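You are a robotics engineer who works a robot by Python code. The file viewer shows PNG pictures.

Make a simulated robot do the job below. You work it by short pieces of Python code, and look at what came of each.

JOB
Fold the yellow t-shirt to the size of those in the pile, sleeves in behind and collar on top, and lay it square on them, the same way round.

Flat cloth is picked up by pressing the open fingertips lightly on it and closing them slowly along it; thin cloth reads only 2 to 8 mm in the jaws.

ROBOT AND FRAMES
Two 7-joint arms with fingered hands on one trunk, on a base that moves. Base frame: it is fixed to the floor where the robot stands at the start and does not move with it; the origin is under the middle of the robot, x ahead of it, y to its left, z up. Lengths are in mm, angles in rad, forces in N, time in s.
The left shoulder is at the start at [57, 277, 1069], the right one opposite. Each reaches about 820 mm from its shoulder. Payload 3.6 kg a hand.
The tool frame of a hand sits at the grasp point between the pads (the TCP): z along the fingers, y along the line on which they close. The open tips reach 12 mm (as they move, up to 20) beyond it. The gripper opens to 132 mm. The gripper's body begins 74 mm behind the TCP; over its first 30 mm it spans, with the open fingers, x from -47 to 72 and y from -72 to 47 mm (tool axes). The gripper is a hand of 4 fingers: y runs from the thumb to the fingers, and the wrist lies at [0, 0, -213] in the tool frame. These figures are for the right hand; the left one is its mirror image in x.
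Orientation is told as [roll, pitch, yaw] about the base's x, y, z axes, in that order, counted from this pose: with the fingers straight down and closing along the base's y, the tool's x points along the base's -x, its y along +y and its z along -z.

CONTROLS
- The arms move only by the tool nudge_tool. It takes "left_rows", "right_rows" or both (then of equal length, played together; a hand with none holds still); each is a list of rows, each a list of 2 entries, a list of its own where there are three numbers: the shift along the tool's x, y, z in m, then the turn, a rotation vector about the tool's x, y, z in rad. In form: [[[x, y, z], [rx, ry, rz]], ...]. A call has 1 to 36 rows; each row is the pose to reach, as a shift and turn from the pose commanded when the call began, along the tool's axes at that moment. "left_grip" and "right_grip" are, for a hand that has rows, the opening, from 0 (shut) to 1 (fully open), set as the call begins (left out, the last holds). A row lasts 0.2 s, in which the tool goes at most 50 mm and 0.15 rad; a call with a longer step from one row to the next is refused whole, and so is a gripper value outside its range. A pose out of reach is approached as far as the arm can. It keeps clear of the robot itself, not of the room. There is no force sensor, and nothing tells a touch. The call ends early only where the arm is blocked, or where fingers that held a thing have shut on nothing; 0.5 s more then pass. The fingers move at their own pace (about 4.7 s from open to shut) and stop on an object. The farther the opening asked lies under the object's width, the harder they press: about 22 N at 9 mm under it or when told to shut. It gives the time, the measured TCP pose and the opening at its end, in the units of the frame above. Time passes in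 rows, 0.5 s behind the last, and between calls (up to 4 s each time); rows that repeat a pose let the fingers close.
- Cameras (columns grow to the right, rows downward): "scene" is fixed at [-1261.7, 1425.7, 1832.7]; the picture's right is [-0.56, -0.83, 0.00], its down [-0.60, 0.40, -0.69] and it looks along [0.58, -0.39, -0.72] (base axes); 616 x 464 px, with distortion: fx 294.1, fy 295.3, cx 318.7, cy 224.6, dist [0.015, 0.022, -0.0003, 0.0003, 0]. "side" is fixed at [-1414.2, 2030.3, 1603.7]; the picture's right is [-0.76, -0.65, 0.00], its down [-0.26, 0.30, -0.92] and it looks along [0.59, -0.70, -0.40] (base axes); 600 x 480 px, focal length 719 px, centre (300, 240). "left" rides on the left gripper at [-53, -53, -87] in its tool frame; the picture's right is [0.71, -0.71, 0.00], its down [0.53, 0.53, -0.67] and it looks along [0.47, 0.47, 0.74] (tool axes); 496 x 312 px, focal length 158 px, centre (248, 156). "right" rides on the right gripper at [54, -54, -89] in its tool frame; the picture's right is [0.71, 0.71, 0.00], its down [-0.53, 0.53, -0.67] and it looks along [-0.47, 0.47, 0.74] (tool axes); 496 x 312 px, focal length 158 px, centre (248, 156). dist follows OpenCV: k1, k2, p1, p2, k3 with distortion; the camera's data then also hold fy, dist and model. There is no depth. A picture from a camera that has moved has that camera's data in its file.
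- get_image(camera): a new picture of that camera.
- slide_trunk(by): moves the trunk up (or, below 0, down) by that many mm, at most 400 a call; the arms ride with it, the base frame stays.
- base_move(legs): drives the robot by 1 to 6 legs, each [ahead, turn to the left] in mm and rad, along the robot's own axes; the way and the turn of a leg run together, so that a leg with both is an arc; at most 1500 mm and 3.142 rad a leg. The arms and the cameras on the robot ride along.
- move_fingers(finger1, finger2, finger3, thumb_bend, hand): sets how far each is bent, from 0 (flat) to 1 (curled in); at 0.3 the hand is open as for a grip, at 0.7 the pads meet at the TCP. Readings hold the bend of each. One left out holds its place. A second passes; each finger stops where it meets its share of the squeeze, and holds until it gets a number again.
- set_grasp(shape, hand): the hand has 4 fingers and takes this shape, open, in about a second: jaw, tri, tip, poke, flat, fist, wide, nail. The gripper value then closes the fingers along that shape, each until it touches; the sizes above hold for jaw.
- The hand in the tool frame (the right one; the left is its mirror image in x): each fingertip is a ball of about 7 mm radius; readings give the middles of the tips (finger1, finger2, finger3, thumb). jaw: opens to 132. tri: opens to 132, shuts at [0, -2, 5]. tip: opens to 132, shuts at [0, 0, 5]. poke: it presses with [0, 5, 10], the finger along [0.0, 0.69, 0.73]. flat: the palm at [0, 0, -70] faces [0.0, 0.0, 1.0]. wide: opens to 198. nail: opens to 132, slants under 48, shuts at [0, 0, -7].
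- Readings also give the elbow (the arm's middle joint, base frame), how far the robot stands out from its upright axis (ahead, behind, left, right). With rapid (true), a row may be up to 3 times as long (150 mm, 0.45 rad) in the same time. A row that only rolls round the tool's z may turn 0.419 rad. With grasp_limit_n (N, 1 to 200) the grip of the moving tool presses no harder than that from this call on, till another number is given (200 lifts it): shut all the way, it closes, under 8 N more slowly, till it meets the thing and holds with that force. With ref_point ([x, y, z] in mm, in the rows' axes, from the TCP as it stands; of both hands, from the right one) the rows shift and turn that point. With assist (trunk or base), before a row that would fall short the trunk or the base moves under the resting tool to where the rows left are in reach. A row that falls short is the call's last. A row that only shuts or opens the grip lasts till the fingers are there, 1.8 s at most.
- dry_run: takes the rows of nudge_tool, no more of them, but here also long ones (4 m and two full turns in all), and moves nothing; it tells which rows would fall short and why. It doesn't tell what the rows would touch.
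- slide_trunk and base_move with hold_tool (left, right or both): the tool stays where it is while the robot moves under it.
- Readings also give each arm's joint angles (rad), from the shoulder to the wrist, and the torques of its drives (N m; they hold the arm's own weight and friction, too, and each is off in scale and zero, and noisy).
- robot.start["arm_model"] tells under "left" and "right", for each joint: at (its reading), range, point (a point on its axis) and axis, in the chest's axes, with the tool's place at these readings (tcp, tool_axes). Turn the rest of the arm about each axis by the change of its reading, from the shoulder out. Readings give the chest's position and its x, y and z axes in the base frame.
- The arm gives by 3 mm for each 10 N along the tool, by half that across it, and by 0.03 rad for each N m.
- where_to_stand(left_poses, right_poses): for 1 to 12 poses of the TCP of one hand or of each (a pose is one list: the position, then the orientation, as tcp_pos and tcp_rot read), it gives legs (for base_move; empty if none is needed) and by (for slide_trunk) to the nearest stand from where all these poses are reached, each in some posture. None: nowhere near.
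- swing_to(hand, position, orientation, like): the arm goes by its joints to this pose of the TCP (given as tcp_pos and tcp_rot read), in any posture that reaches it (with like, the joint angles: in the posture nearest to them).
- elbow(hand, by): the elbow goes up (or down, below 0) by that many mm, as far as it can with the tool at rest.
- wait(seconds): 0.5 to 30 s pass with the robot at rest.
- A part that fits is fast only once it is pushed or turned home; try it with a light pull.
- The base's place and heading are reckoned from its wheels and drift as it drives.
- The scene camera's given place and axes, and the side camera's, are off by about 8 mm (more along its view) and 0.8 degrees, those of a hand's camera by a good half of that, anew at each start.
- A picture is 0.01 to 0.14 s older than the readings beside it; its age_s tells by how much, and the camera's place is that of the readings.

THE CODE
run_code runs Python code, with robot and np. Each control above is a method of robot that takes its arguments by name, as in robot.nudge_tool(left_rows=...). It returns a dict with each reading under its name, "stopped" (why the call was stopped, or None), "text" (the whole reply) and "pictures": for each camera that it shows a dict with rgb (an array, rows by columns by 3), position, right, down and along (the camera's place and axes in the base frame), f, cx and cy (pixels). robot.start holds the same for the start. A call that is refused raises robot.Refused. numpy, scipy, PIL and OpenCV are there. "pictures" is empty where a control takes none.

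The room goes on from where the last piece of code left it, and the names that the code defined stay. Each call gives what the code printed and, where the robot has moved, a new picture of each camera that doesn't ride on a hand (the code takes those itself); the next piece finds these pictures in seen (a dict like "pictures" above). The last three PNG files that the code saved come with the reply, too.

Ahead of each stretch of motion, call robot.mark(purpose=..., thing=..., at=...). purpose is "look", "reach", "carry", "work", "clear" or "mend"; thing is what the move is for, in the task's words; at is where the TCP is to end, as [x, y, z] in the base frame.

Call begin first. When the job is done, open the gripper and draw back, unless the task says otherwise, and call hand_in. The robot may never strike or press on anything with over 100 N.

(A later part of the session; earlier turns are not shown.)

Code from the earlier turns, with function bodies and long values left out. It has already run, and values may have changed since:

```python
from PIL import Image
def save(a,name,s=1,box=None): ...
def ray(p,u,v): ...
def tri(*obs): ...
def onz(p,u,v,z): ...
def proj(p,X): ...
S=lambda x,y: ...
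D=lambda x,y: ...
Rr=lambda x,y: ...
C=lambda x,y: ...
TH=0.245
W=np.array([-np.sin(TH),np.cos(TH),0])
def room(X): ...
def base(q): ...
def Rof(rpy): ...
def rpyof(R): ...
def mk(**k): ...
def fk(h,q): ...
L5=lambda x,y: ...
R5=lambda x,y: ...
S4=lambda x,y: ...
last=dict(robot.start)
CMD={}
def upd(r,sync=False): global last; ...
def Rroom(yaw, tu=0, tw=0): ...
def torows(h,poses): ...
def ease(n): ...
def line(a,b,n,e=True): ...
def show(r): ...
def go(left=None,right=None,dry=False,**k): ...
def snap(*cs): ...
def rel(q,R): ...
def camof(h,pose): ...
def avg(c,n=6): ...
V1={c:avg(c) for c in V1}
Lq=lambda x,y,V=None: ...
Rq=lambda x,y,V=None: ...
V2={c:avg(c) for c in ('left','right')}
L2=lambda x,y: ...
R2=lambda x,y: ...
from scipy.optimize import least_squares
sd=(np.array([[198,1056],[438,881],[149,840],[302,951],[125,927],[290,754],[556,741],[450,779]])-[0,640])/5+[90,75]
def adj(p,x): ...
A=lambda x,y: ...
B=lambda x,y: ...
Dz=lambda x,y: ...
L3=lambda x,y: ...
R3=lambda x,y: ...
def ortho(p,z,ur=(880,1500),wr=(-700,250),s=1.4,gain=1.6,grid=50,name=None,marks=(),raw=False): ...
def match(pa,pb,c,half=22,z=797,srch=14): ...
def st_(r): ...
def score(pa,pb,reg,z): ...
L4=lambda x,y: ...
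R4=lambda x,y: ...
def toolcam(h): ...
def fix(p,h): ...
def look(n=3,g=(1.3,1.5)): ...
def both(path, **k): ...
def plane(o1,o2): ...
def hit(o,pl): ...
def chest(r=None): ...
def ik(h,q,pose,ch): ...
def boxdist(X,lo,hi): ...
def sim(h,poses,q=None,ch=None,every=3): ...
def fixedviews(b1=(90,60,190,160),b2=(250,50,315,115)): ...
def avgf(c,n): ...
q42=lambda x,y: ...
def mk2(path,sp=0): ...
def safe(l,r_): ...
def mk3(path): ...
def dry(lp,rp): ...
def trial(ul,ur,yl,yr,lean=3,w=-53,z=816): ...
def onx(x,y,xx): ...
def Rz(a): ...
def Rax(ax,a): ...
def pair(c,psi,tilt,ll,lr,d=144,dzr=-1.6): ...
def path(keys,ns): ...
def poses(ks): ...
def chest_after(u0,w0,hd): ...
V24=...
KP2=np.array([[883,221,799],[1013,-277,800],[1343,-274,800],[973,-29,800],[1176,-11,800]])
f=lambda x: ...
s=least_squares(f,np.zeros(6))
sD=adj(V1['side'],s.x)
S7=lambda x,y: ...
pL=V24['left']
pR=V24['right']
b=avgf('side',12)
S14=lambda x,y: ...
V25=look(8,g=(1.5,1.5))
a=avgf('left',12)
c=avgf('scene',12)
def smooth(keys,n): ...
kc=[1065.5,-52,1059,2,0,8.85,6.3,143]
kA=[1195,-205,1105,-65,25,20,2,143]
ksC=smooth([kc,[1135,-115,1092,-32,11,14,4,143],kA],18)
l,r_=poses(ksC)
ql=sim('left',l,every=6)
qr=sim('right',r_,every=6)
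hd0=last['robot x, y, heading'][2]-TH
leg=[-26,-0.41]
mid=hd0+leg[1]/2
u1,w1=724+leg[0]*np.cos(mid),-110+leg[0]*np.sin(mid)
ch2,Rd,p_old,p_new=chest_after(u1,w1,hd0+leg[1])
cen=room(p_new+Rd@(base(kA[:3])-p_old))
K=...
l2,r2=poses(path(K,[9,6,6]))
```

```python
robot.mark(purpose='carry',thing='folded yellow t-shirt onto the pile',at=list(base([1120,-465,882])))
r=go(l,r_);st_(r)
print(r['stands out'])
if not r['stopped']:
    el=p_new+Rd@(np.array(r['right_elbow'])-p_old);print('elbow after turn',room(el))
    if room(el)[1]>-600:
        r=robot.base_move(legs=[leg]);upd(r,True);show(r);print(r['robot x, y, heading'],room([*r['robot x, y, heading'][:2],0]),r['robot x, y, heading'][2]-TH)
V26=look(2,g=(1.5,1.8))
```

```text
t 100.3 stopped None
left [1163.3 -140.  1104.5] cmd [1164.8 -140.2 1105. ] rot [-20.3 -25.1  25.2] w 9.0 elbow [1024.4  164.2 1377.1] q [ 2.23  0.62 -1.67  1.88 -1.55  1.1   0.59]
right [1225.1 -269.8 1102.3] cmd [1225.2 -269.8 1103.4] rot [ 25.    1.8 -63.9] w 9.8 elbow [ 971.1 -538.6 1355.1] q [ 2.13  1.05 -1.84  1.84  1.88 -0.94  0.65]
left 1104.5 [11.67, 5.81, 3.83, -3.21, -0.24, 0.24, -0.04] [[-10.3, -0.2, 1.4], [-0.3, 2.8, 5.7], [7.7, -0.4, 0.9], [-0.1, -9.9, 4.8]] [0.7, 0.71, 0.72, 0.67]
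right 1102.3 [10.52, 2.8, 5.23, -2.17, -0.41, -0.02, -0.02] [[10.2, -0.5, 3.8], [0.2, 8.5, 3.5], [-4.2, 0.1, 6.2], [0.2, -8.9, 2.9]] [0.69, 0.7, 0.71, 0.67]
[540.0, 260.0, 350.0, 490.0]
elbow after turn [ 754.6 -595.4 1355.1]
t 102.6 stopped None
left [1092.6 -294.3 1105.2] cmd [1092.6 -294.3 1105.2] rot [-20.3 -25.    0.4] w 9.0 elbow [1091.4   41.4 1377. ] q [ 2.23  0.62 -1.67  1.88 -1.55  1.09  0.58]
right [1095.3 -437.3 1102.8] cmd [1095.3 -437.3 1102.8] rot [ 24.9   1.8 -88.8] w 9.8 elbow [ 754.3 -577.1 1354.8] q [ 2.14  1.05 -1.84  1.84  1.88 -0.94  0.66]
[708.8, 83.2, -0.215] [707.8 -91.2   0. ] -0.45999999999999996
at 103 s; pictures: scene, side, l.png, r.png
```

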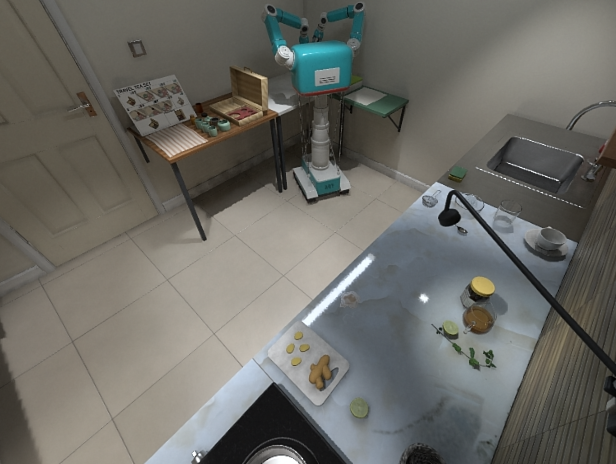

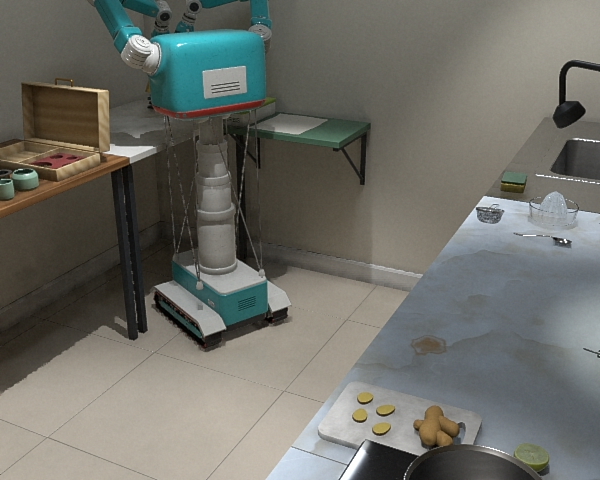

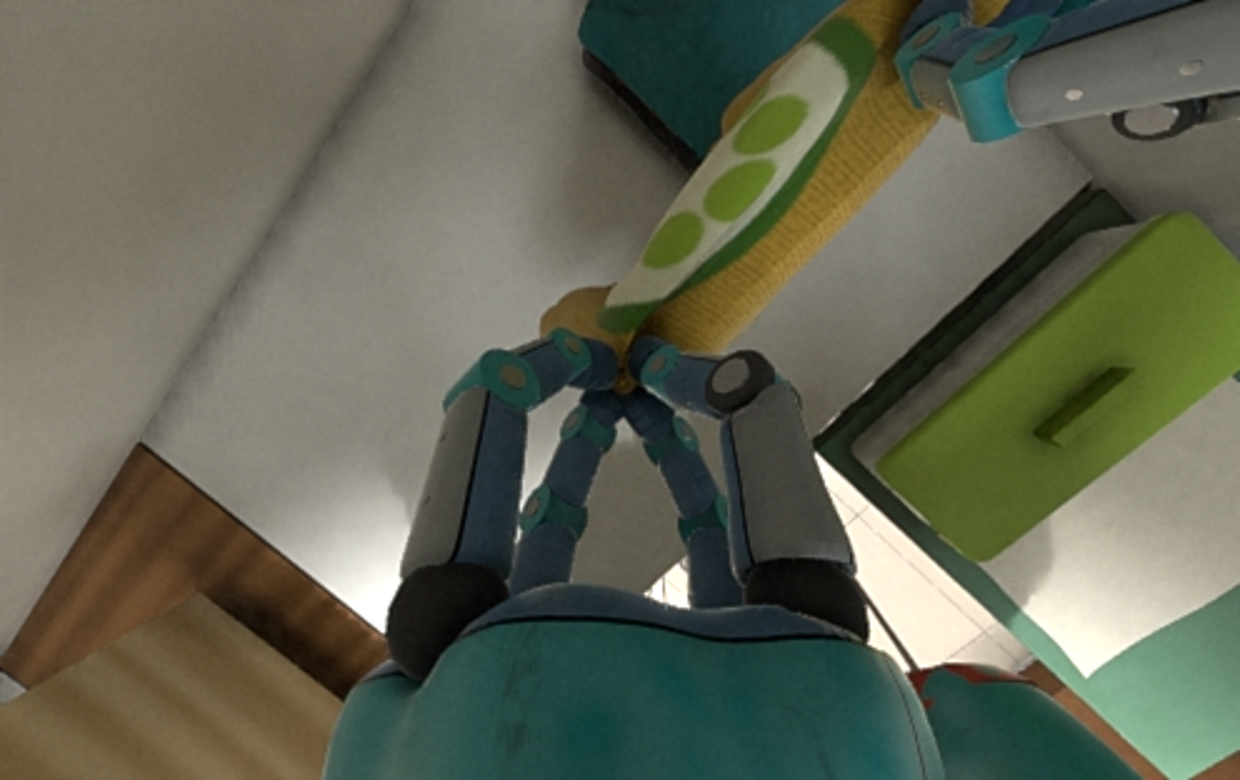

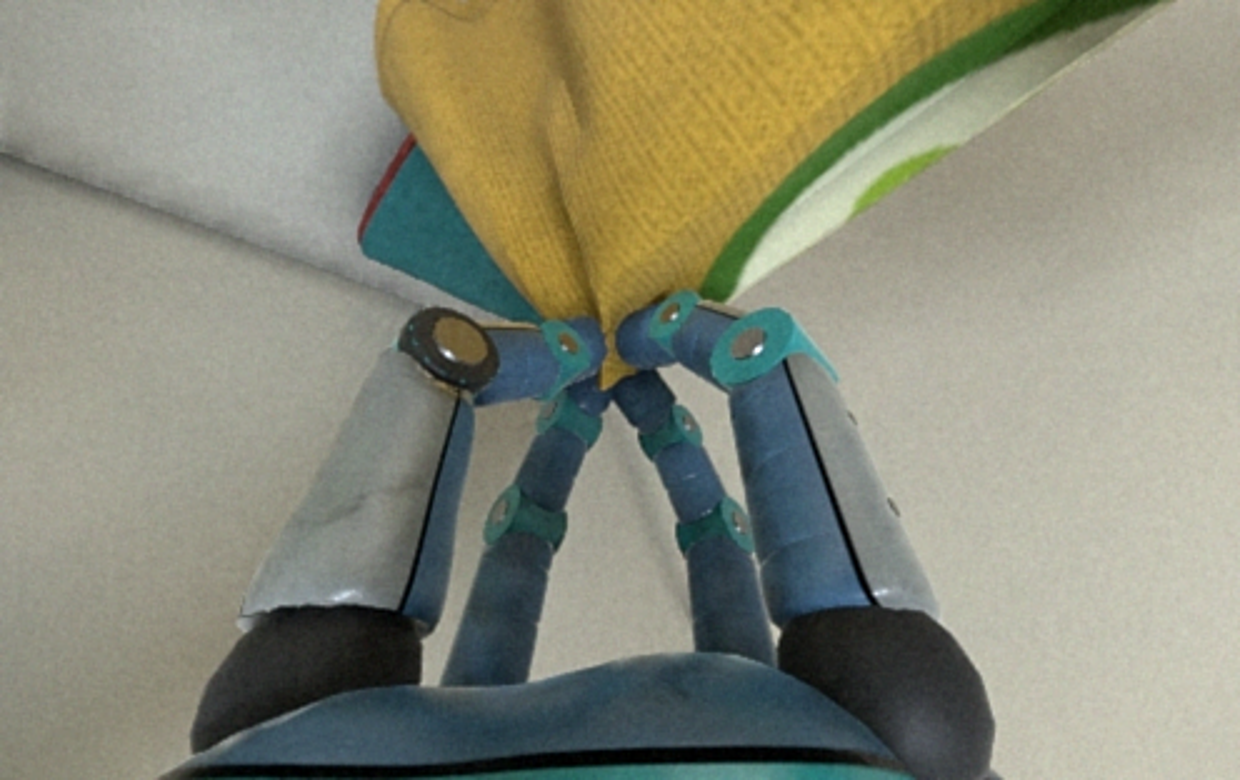

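```python
show(last)
pL=V26['left'];pR=V26['right']
O=lambda p,x,y,z:room(onz(p,x/2.5,y/2.5,z))
print('L table back-left',O(pL,141,442,799),'back wall',O(pL,410,10,799),'table front right',O(pL,1092,180,799),'front edge',O(pL,818,455,799),O(pL,686,558,799))
print('L pile far-left',O(pL,579,38,843),'left edge',O(pL,700,160,846))
print('R pile near-right',O(pR,362,252,850),'right edge',O(pR,535,320,848),'near edge',O(pR,415,145,850),'wall',O(pR,0,152,799),O(pR,420,305,799))
print('before, L:',O(V24['left'],1113,283,843),O(V24['left'],955,474,850),O(V24['left'],916,400,850))
print('before, R:',O(V2['right'],480,194,850),O(V2['right'],747,240,843),O(V2['right'],600,54,850))
a=ortho(pL,846,ur=(850,1500),wr=(-720,-200),s=1.2,gain=2.0);b=ortho(pR,850,ur=(850,1500),wr=(-720,-200),s=1.2,gain=1.8)
im=Image.new('RGB',(a.width*2,a.height));im.paste(a,(0,0));im.paste(b,(a.width,0));im.save('a.png')
```

```text
t 102.6 stopped None
left [1092.6 -294.3 1105.2] cmd [1092.6 -294.3 1105.2] rot [-20.3 -25.    0.4] w 9.0 elbow [1091.4   41.4 1377. ] q [ 2.23  0.62 -1.67  1.88 -1.55  1.09  0.58]
right [1095.3 -437.3 1102.8] cmd [1095.3 -437.3 1102.8] rot [ 24.9   1.8 -88.8] w 9.8 elbow [ 754.3 -577.1 1354.8] q [ 2.14  1.05 -1.84  1.84  1.88 -0.94  0.66]
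L table back-left [1472.7  222.8  799. ] back wall [1473.9 -376.6  799. ] table front right [ 883.4 -678.8  799. ] front edge [ 865.7 -328.9  799. ] [ 881.3 -138.4  799. ]
L pile far-left [1306.1 -448.4  843. ] left edge [1161.1 -444.4  846. ]
R pile near-right [1104.3 -618.1  850. ] right edge [1276.3 -614.7  848. ] near edge [1099.1 -518.8  850. ] wall [ 932.7 -691.   799. ] [1189.2 -692.3  799. ]
before, L: [1308.2 -449.4  843. ] [1106.5 -610.6  850. ] [1112.6 -433.2  850. ]
before, R: [1109.  -620.1  850. ] [1307.7 -452.2  843. ] [1116.6 -446.1  850. ]
at 103 s; pictures: a.png
```

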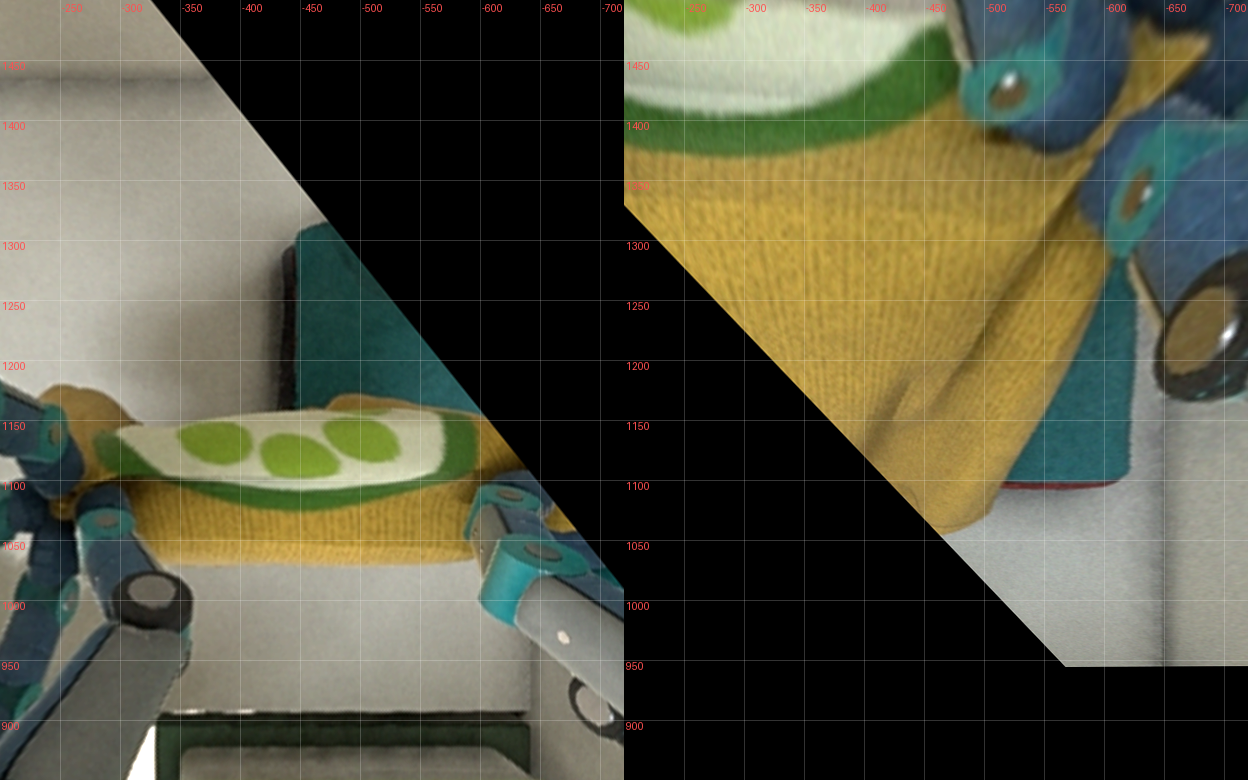

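```python
import inspect
V=look(2)
ps=robot.get_image(camera='side')['pictures']['side']
save(ps['rgb'],'side.png',2)
```

```text
at 106 s; pictures: l.png, r.png, side.png
```

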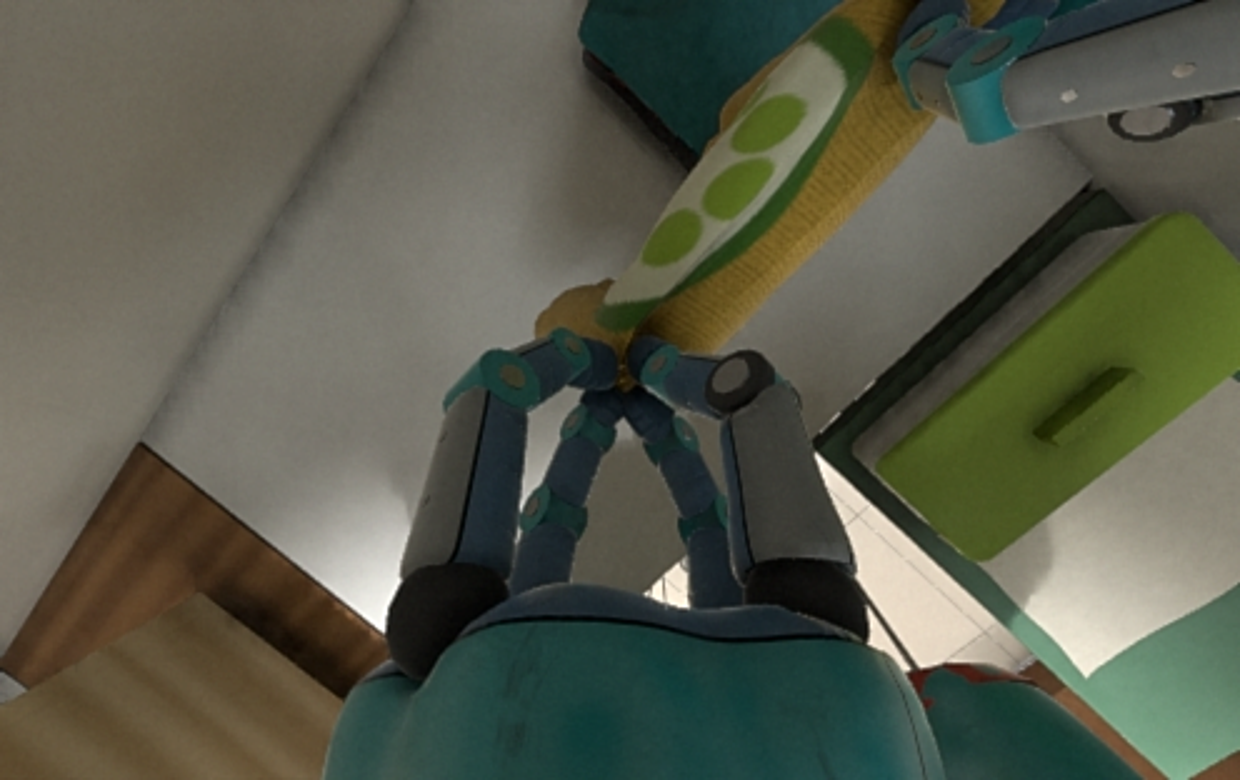

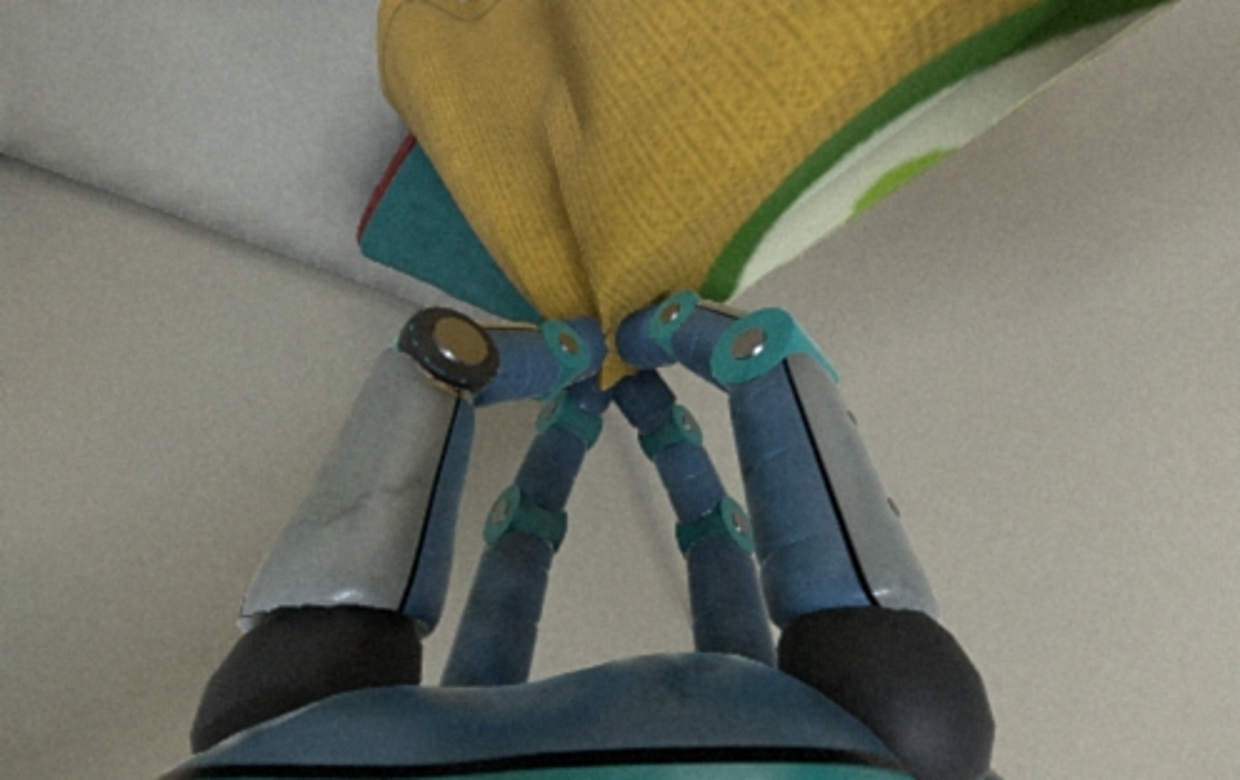

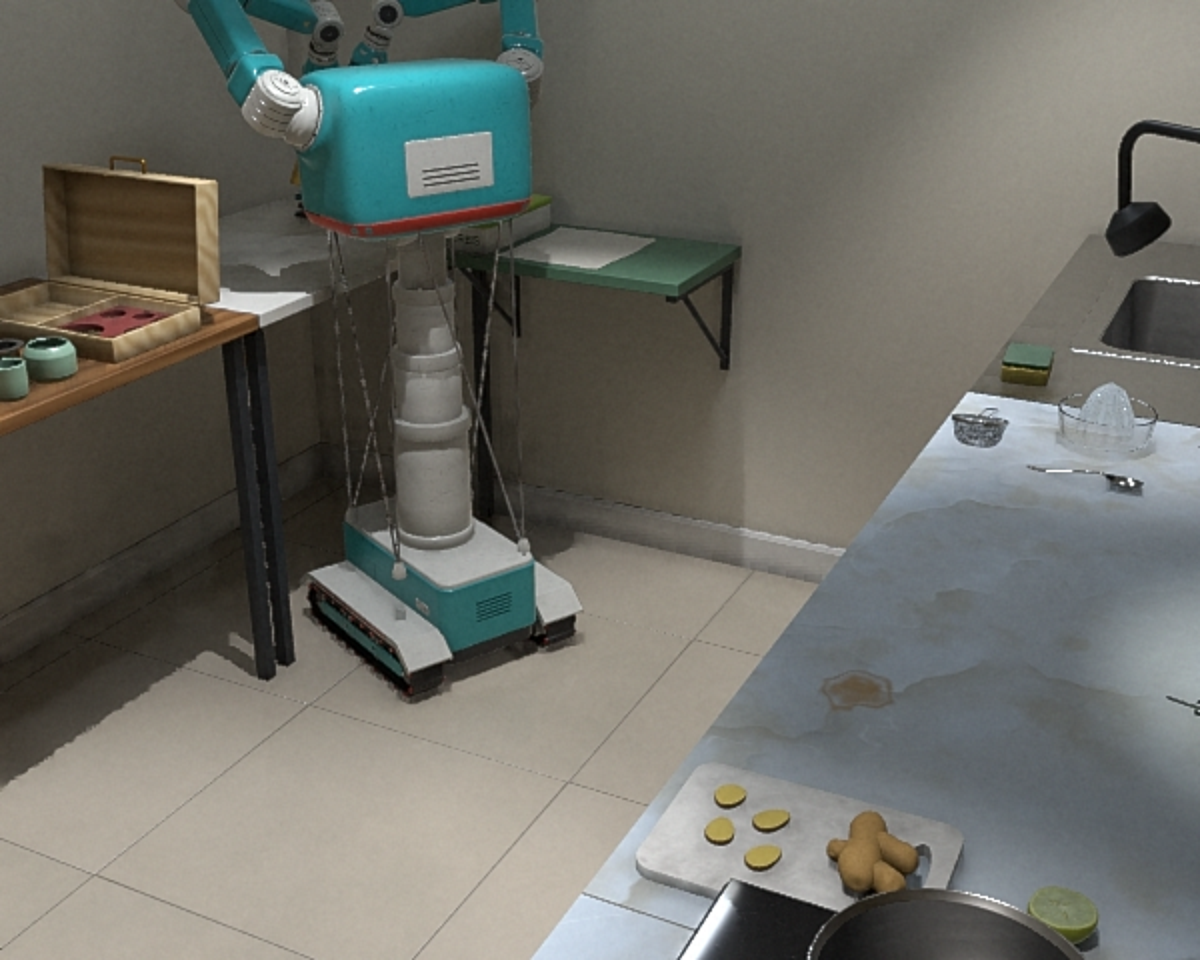

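```python
k0=[1094,-366,1105,-89.5,25,20,2,143]
l,r_=poses([k0])
from scipy.spatial.transform import Rotation as Rot
for h,p in (('left',l[0]),('right',r_[0])):
    print(h,p[0]-CMD[h][0],np.degrees(Rot.from_matrix(p[1].T@CMD[h][1]).as_rotvec()))
k1=[1335,-534,1095,-91,58,38,0,143]
km=[1215,-455,1108,-90,42,29,-3,143]
ks=smooth([k0,km,k1],20)
l,r_=poses(ks)
ql=sim('left',l);qr=sim('right',r_)
print(safe(l,r_))
k2=[1322,-534,1062,-91,56,37,-1,143];k3=[1228,-534,975,-91,45,32,-4,143];k4=[1115,-533,882,-91,20,22,-8,143]
l2,r2=poses(path([k1,k2,k3,k4],[3,9,9]))
sim('left',l2,ql);sim('right',r2,qr)
```

```text
left [ 0.75841698 -0.00280645 -0.2       ] [ 0.32454524 -0.00504746  0.09733737]
right [-0.64672019 -0.3244768   0.6       ] [ 0.14393136 -0.02178177  0.09644052]
left 2 q [ 2.22  0.6  -1.69  1.83 -1.59  1.08  0.56] minmargin 0.68 j4 err 0.000 elbow [1093.   35. 1372.] wrist [1017. -230. 1283.] lid 360
left 5 q [ 2.19  0.55 -1.73  1.72 -1.7   1.03  0.51] minmargin 0.78 j1 err 0.000 elbow [1095.   22. 1361.] wrist [1041. -248. 1272.] lid 359
left 8 q [ 2.14  0.49 -1.78  1.56 -1.84  0.95  0.44] minmargin 0.78 j3 err 0.000 elbow [1099.    3. 1341.] wrist [1077. -272. 1254.] lid 356
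left 11 q [ 2.07  0.41 -1.83  1.34 -1.98  0.82  0.37] minmargin 0.73 j3 err 0.000 elbow [1103.  -19. 1313.] wrist [1119. -296. 1230.] lid 352
left 14 q [ 1.98  0.31 -1.86  1.1  -2.08  0.68  0.28] minmargin 0.70 j3 err 0.000 elbow [1104.  -40. 1278.] wrist [1161. -314. 1205.] lid 347
left 17 q [ 1.91  0.23 -1.88  0.88 -2.09  0.56  0.18] minmargin 0.63 j2 err 0.000 elbow [1100.  -58. 1249.] wrist [1190. -326. 1188.] lid 347
left 19 q [ 1.9   0.21 -1.88  0.82 -2.09  0.53  0.14] minmargin 0.61 j2 err 0.000 elbow [1098.  -63. 1241.] wrist [1196. -329. 1184.] lid 348
right 2 q [ 2.12  1.04 -1.85  1.81  1.85 -0.91  0.65] minmargin 0.71 j4 err 0.000 elbow [ 757. -578. 1352.] wrist [1012. -454. 1294.] lid 701
right 5 q [ 2.08  1.01 -1.86  1.7   1.77 -0.84  0.63] minmargin 0.70 j3 err 0.000 elbow [ 768. -578. 1342.] wrist [1032. -474. 1286.] lid 726
right 8 q [ 2.01  0.96 -1.87  1.53  1.7  -0.73  0.58] minmargin 0.70 j3 err 0.000 elbow [ 787. -577. 1325.] wrist [1062. -504. 1271.] lid 760
right 11 q [ 1.9   0.88 -1.83  1.31  1.7  -0.6   0.47] minmargin 0.74 j3 err 0.000 elbow [ 812. -575. 1295.] wrist [1095. -540. 1250.] lid 795
right 14 q [ 1.76  0.78 -1.72  1.03  1.8  -0.52  0.22] minmargin 0.85 j3 err 0.000 elbow [ 838. -568. 1254.] wrist [1127. -574. 1226.] lid 826
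right 17 q [ 1.66  0.67 -1.56  0.76  1.92 -0.52 -0.07] minmargin 0.72 j4 err 0.000 elbow [ 862. -553. 1218.] wrist [1148. -597. 1210.] lid 811
right 19 q [ 1.64  0.63 -1.52  0.68  1.96 -0.53 -0.16] minmargin 0.64 j4 err 0.000 elbow [ 869. -546. 1209.] wrist [1153. -602. 1206.] lid 803
every row is in reach
True
left 2 q [ 1.87  0.19 -1.89  0.86 -2.15  0.56  0.24] minmargin 0.59 j2 err 0.000 elbow [1098.  -66. 1230.] wrist [1184. -332. 1157.] lid 345
left 5 q [ 1.87  0.18 -1.89  0.96 -2.17  0.64  0.35] minmargin 0.58 j2 err 0.000 elbow [1096.  -68. 1228.] wrist [1156. -337. 1139.] lid 347
left 8 q [ 1.86  0.15 -1.88  1.02 -2.17  0.7   0.42] minmargin 0.55 j2 err 0.000 elbow [1092.  -74. 1223.] wrist [1130. -342. 1121.] lid 349
left 11 q [ 1.84  0.12 -1.87  1.06 -2.16  0.75  0.48] minmargin 0.52 j2 err 0.000 elbow [1086.  -81. 1214.] wrist [1104. -348. 1103.] lid 353
left 14 q [ 1.81  0.07 -1.82  1.04 -2.01  0.8   0.43] minmargin 0.47 j2 err 0.000 elbow [1079.  -90. 1202.] wrist [1082. -358. 1094.] lid 356
left 17 q [ 1.77  0.01 -1.77  1.   -1.87  0.85  0.37] minmargin 0.42 j2 err 0.000 elbow [1070.  -99. 1185.] wrist [1064. -369. 1082.] lid 360
left 20 q [ 1.71 -0.05 -1.72  0.93 -1.75  0.89  0.29] minmargin 0.35 j2 err 0.000 elbow [1059. -108. 1164.] wrist [1050. -381. 1068.] lid 363
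right 2 q [ 1.62  0.68 -1.61  0.8   1.89 -0.47 -0.02] minmargin 0.77 j4 err 0.000 elbow [ 859. -559. 1207.] wrist [1144. -599. 1180.] lid 816
right 5 q [ 1.66  0.77 -1.75  1.02  1.78 -0.42  0.2 ] minmargin 0.81 j3 err 0.000 elbow [ 838. -577. 1222.] wrist [1121. -595. 1162.] lid 836
right 8 q [ 1.7   0.84 -1.88  1.18  1.67 -0.38  0.39] minmargin 0.69 j3 err 0.000 elbow [ 824. -588. 1234.] wrist [1099. -592. 1143.] lid 839
right 11 q [ 1.72  0.88 -1.97  1.3   1.54 -0.37  0.56] minmargin 0.59 j3 err 0.000 elbow [ 813. -595. 1242.] wrist [1077. -588. 1124.] lid 834
right 14 q [ 1.73  0.9  -2.02  1.38  1.56 -0.47  0.56] minmargin 0.55 j3 err 0.000 elbow [ 806. -599. 1246.] wrist [1063. -583. 1112.] lid 829
right 17 q [ 1.74  0.91 -2.06  1.44  1.59 -0.56  0.54] minmargin 0.51 j3 err 0.000 elbow [ 804. -601. 1246.] wrist [1052. -578. 1098.] lid 824
right 20 q [ 1.73  0.91 -2.1   1.48  1.62 -0.65  0.53] minmargin 0.47 j3 err 0.000 elbow [ 805. -601. 1242.] wrist [1042. -574. 1079.] lid 819
at 106 s; pictures: scene, side
```

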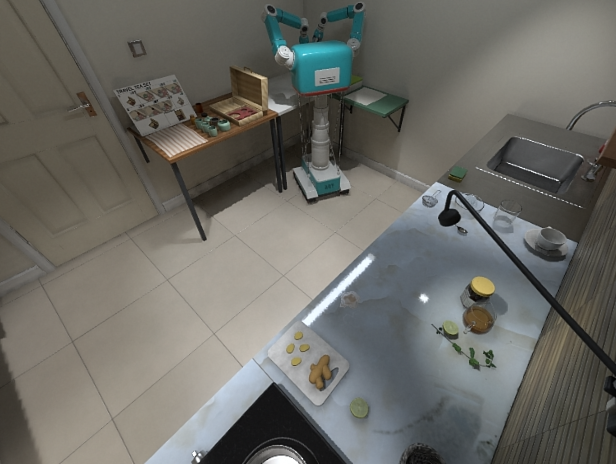

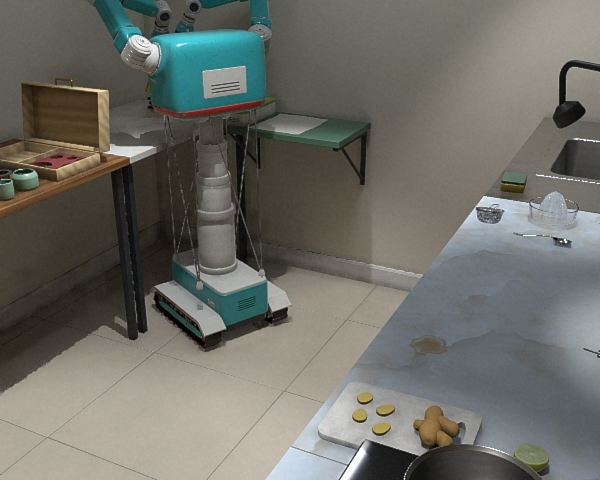

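```python
robot.mark(purpose='carry',thing='yellow t-shirt, onto the pile',at=[float(x) for x in base(np.array([1115,-533,882.]))])
r=go(l,r_)
V=look(2)
```

```text
t 110.2 stopped None
left [1336.7 -462.4 1094.6] cmd [1336.2 -462.5 1095. ] rot [-38.  -57.7  -0.6] w 9.0 elbow [1098.8  -61.4 1242.1] q [ 1.89  0.22 -1.86  0.83 -2.1   0.55  0.14]
right [1334.3 -604.6 1093.7] cmd [1333.8 -605.5 1093.4] rot [ 57.6   0.  -90.9] w 9.8 elbow [ 869.  -547.3 1208.9] q [ 1.63  0.63 -1.49  0.68  1.92 -0.55 -0.14]
at 110 s; pictures: scene, side, l.png, r.png
```

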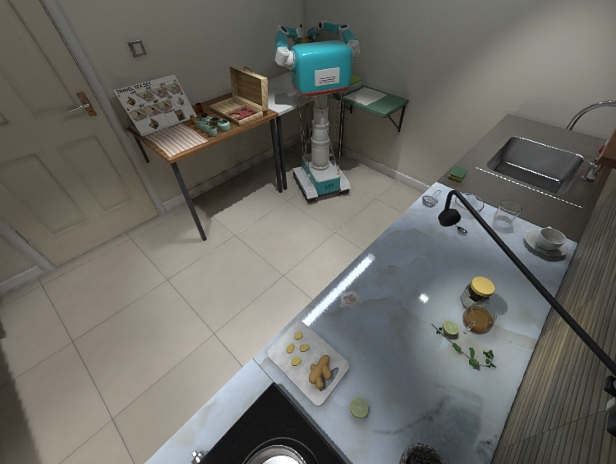

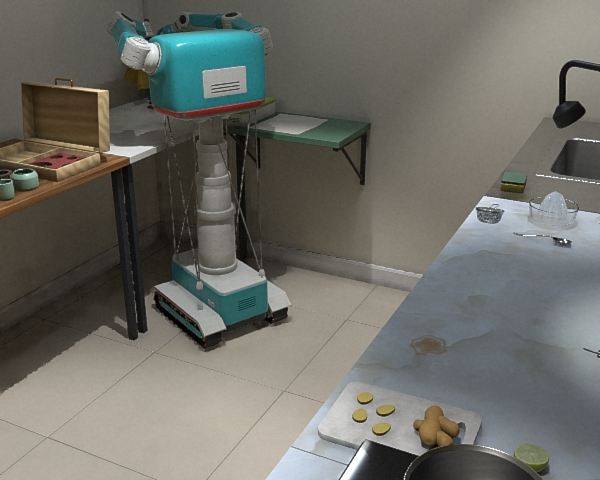

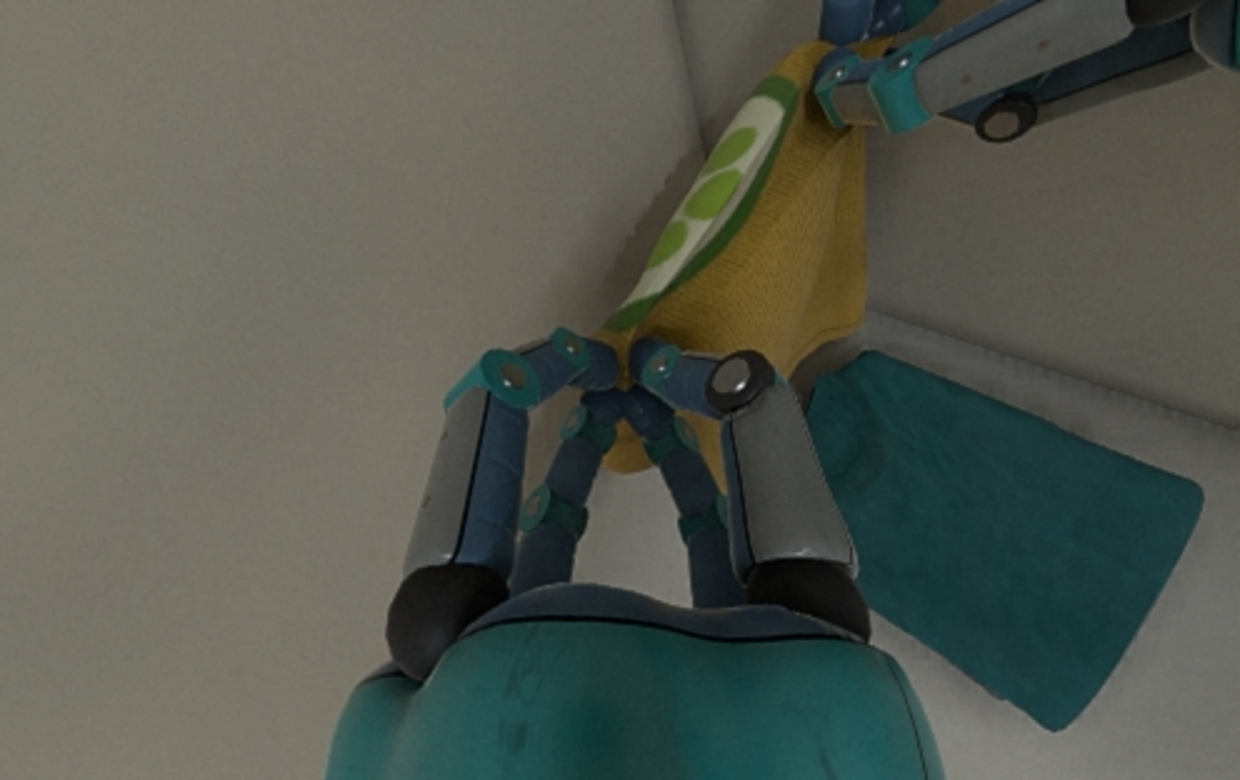

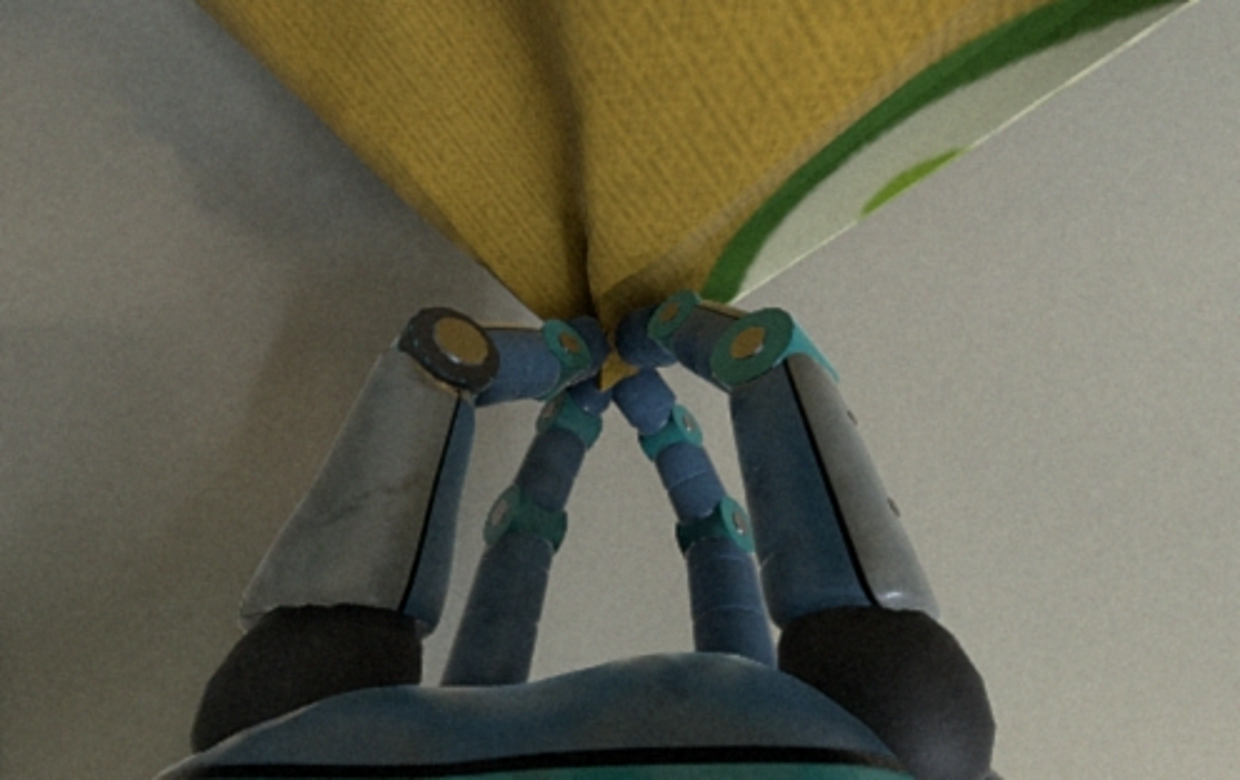

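```python
print(last['clock'],room(last['left_tcp_pos']),room(last['right_tcp_pos']))
V=look(3,g=(1.9,1.5))
p=V['left'];print(room(p['position']))
for n,(x,y,z) in dict(far_right=(868,350,843),near_right=(1203,487,850),near_left=(1057,731,850)).items(): print(n,O(p,x,y,z))
ortho(p,848,ur=(1040,1450),wr=(-700,-380),s=2.5,gain=2.2,grid=50,name='o.png')
ps=robot.get_image(camera='side')['pictures']['side']
save(np.clip(ps['rgb']*1.6,0,255).astype(np.uint8),'side.png',7,box=(90,0,230,130))
```

```text
110.2 [1336.7 -462.4 1094.6] [1334.3 -604.6 1093.7]
[1277.1 -453.1 1203.1]
far_right [1298.  -627.1  843. ]
near_right [1104.8 -615.4  850. ]
near_left [1114.2 -446.6  850. ]
at 111 s; pictures: r.png, o.png, side.png
```

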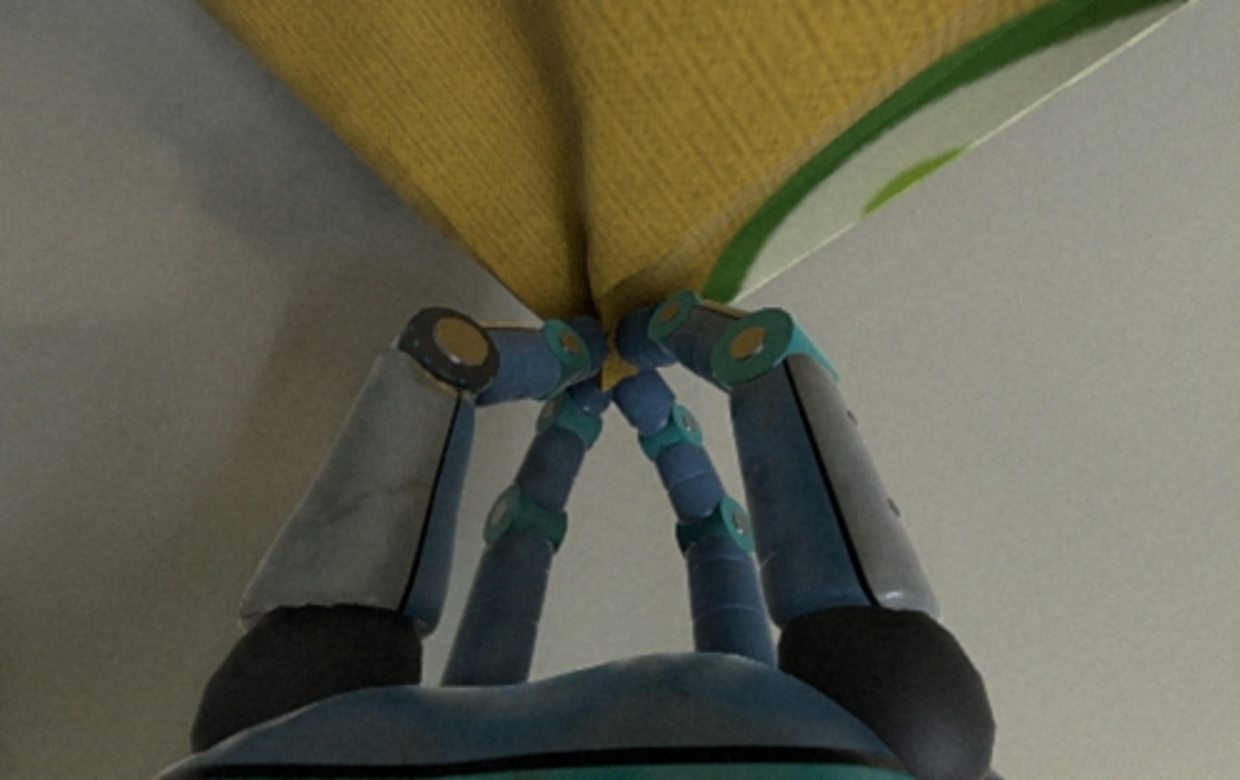

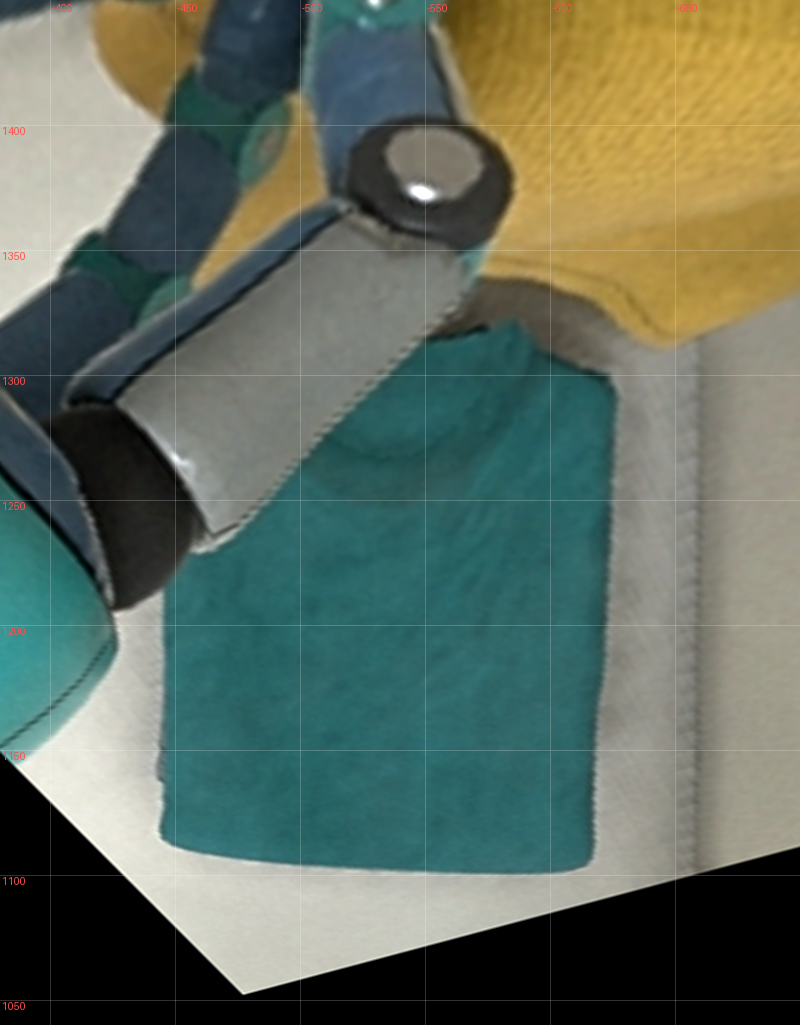

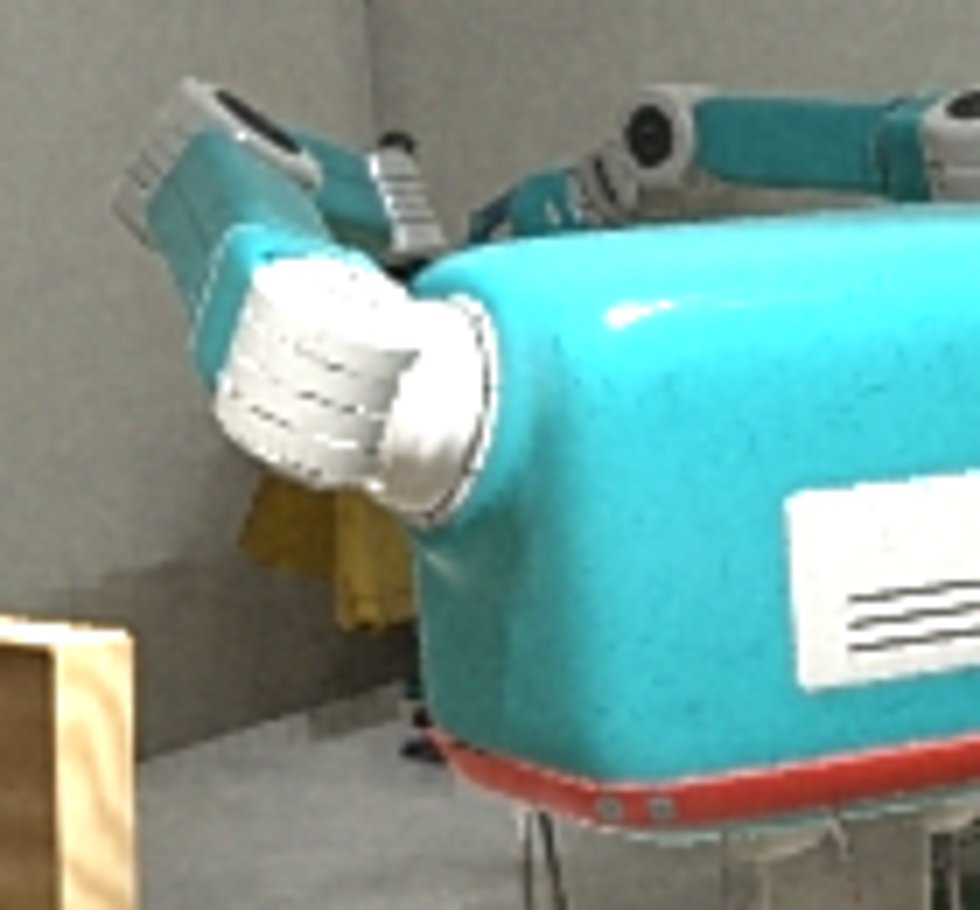

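```python
S=dict(sD);S['rgb']=ps['rgb']
for z in (870,880,890,900): print(z,room(onz(S,90+365/7,630/7,z)),room(onz(S,90+245/7,548/7,z)),'| hem R',O(p,862,325,z),'hem mid',O(p,795,370,z),'sleeveL',O(p,625,472,z))
save(np.clip(p['rgb']*2.0,0,255).astype(np.uint8),'l.png',5,box=(220,0,420,220))
kA=[1326,-537,1064,-92,57,38,-1,143];kB=[1290,-536,1042,-92,53,36,-2,143];kC=[1228,-534,987,-92,45,32,-4,143];kD=[1160,-532,925,-92,32,26,-6,143];kE=[1116,-531,880,-92,22,22,-8,143]
ks=smooth([k1,kA,kB,kC],14)
print(np.round(ks,0))
l,r_=poses(ks);print(safe(l,r_))
```

```text
870 [1393.  -512.7  870. ] [1660.9 -711.8  870. ] | hem R [1309.4 -632.4  870. ] hem mid [1335.8 -575.3  870. ] sleeveL [1414.7 -425.9  870. ]
880 [1362.2 -474.4  880. ] [1626.5 -670.8  880. ] | hem R [1308.5 -627.   880. ] hem mid [1334.  -571.6  880. ] sleeveL [1410.6 -426.7  880. ]
890 [1331.4 -436.2  890. ] [1592.  -629.8  890. ] | hem R [1307.5 -621.6  890. ] hem mid [1332.2 -568.   890. ] sleeveL [1406.5 -427.5  890. ]
900 [1300.5 -397.8  900. ] [1557.5 -588.8  900. ] | hem R [1306.6 -616.2  900. ] hem mid [1330.5 -564.3  900. ] sleeveL [1402.3 -428.3  900. ]
[[ 1.335e+03 -5.340e+02  1.093e+03 -9.100e+01  5.800e+01  3.800e+01
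  -0.000e+00  1.430e+02]
 [ 1.334e+03 -5.350e+02  1.089e+03 -9.100e+01  5.800e+01  3.800e+01
  -0.000e+00  1.430e+02]
 [ 1.334e+03 -5.350e+02  1.083e+03 -9.100e+01  5.800e+01  3.800e+01
  -0.000e+00  1.430e+02]
 [ 1.332e+03 -5.360e+02  1.075e+03 -9.200e+01  5.800e+01  3.800e+01
  -1.000e+00  1.430e+02]
 [ 1.328e+03 -5.370e+02  1.067e+03 -9.200e+01  5.700e+01  3.800e+01
  -1.000e+00  1.430e+02]
 [ 1.322e+03 -5.370e+02  1.060e+03 -9.200e+01  5.700e+01  3.800e+01
  -1.000e+00  1.430e+02]
 [ 1.312e+03 -5.370e+02  1.055e+03 -9.200e+01  5.600e+01  3.700e+01
  -1.000e+00  1.430e+02]
 [ 1.299e+03 -5.360e+02  1.048e+03 -9.200e+01  5.400e+01  3.700e+01
  -2.000e+00  1.430e+02]
 [ 1.283e+03 -5.360e+02  1.037e+03 -9.200e+01  5.200e+01  3.600e+01
  -2.000e+00  1.430e+02]
 [ 1.267e+03 -5.350e+02  1.023e+03 -9.200e+01  5.000e+01  3.500e+01
  -3.000e+00  1.430e+02]
 [ 1.252e+03 -5.350e+02  1.009e+03 -9.200e+01  4.800e+01  3.400e+01
  -3.000e+00  1.430e+02]
 [ 1.239e+03 -5.340e+02  9.980e+02 -9.200e+01  4.600e+01  3.300e+01
  -4.000e+00  1.430e+02]
 [ 1.231e+03 -5.340e+02  9.900e+02 -9.200e+01  4.500e+01  3.200e+01
  -4.000e+00  1.430e+02]
 [ 1.228e+03 -5.340e+02  9.870e+02 -9.200e+01  4.500e+01  3.200e+01
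  -4.000e+00  1.430e+02]]
every row is in reach
True
at 111 s; pictures: scene, side, l.png
```

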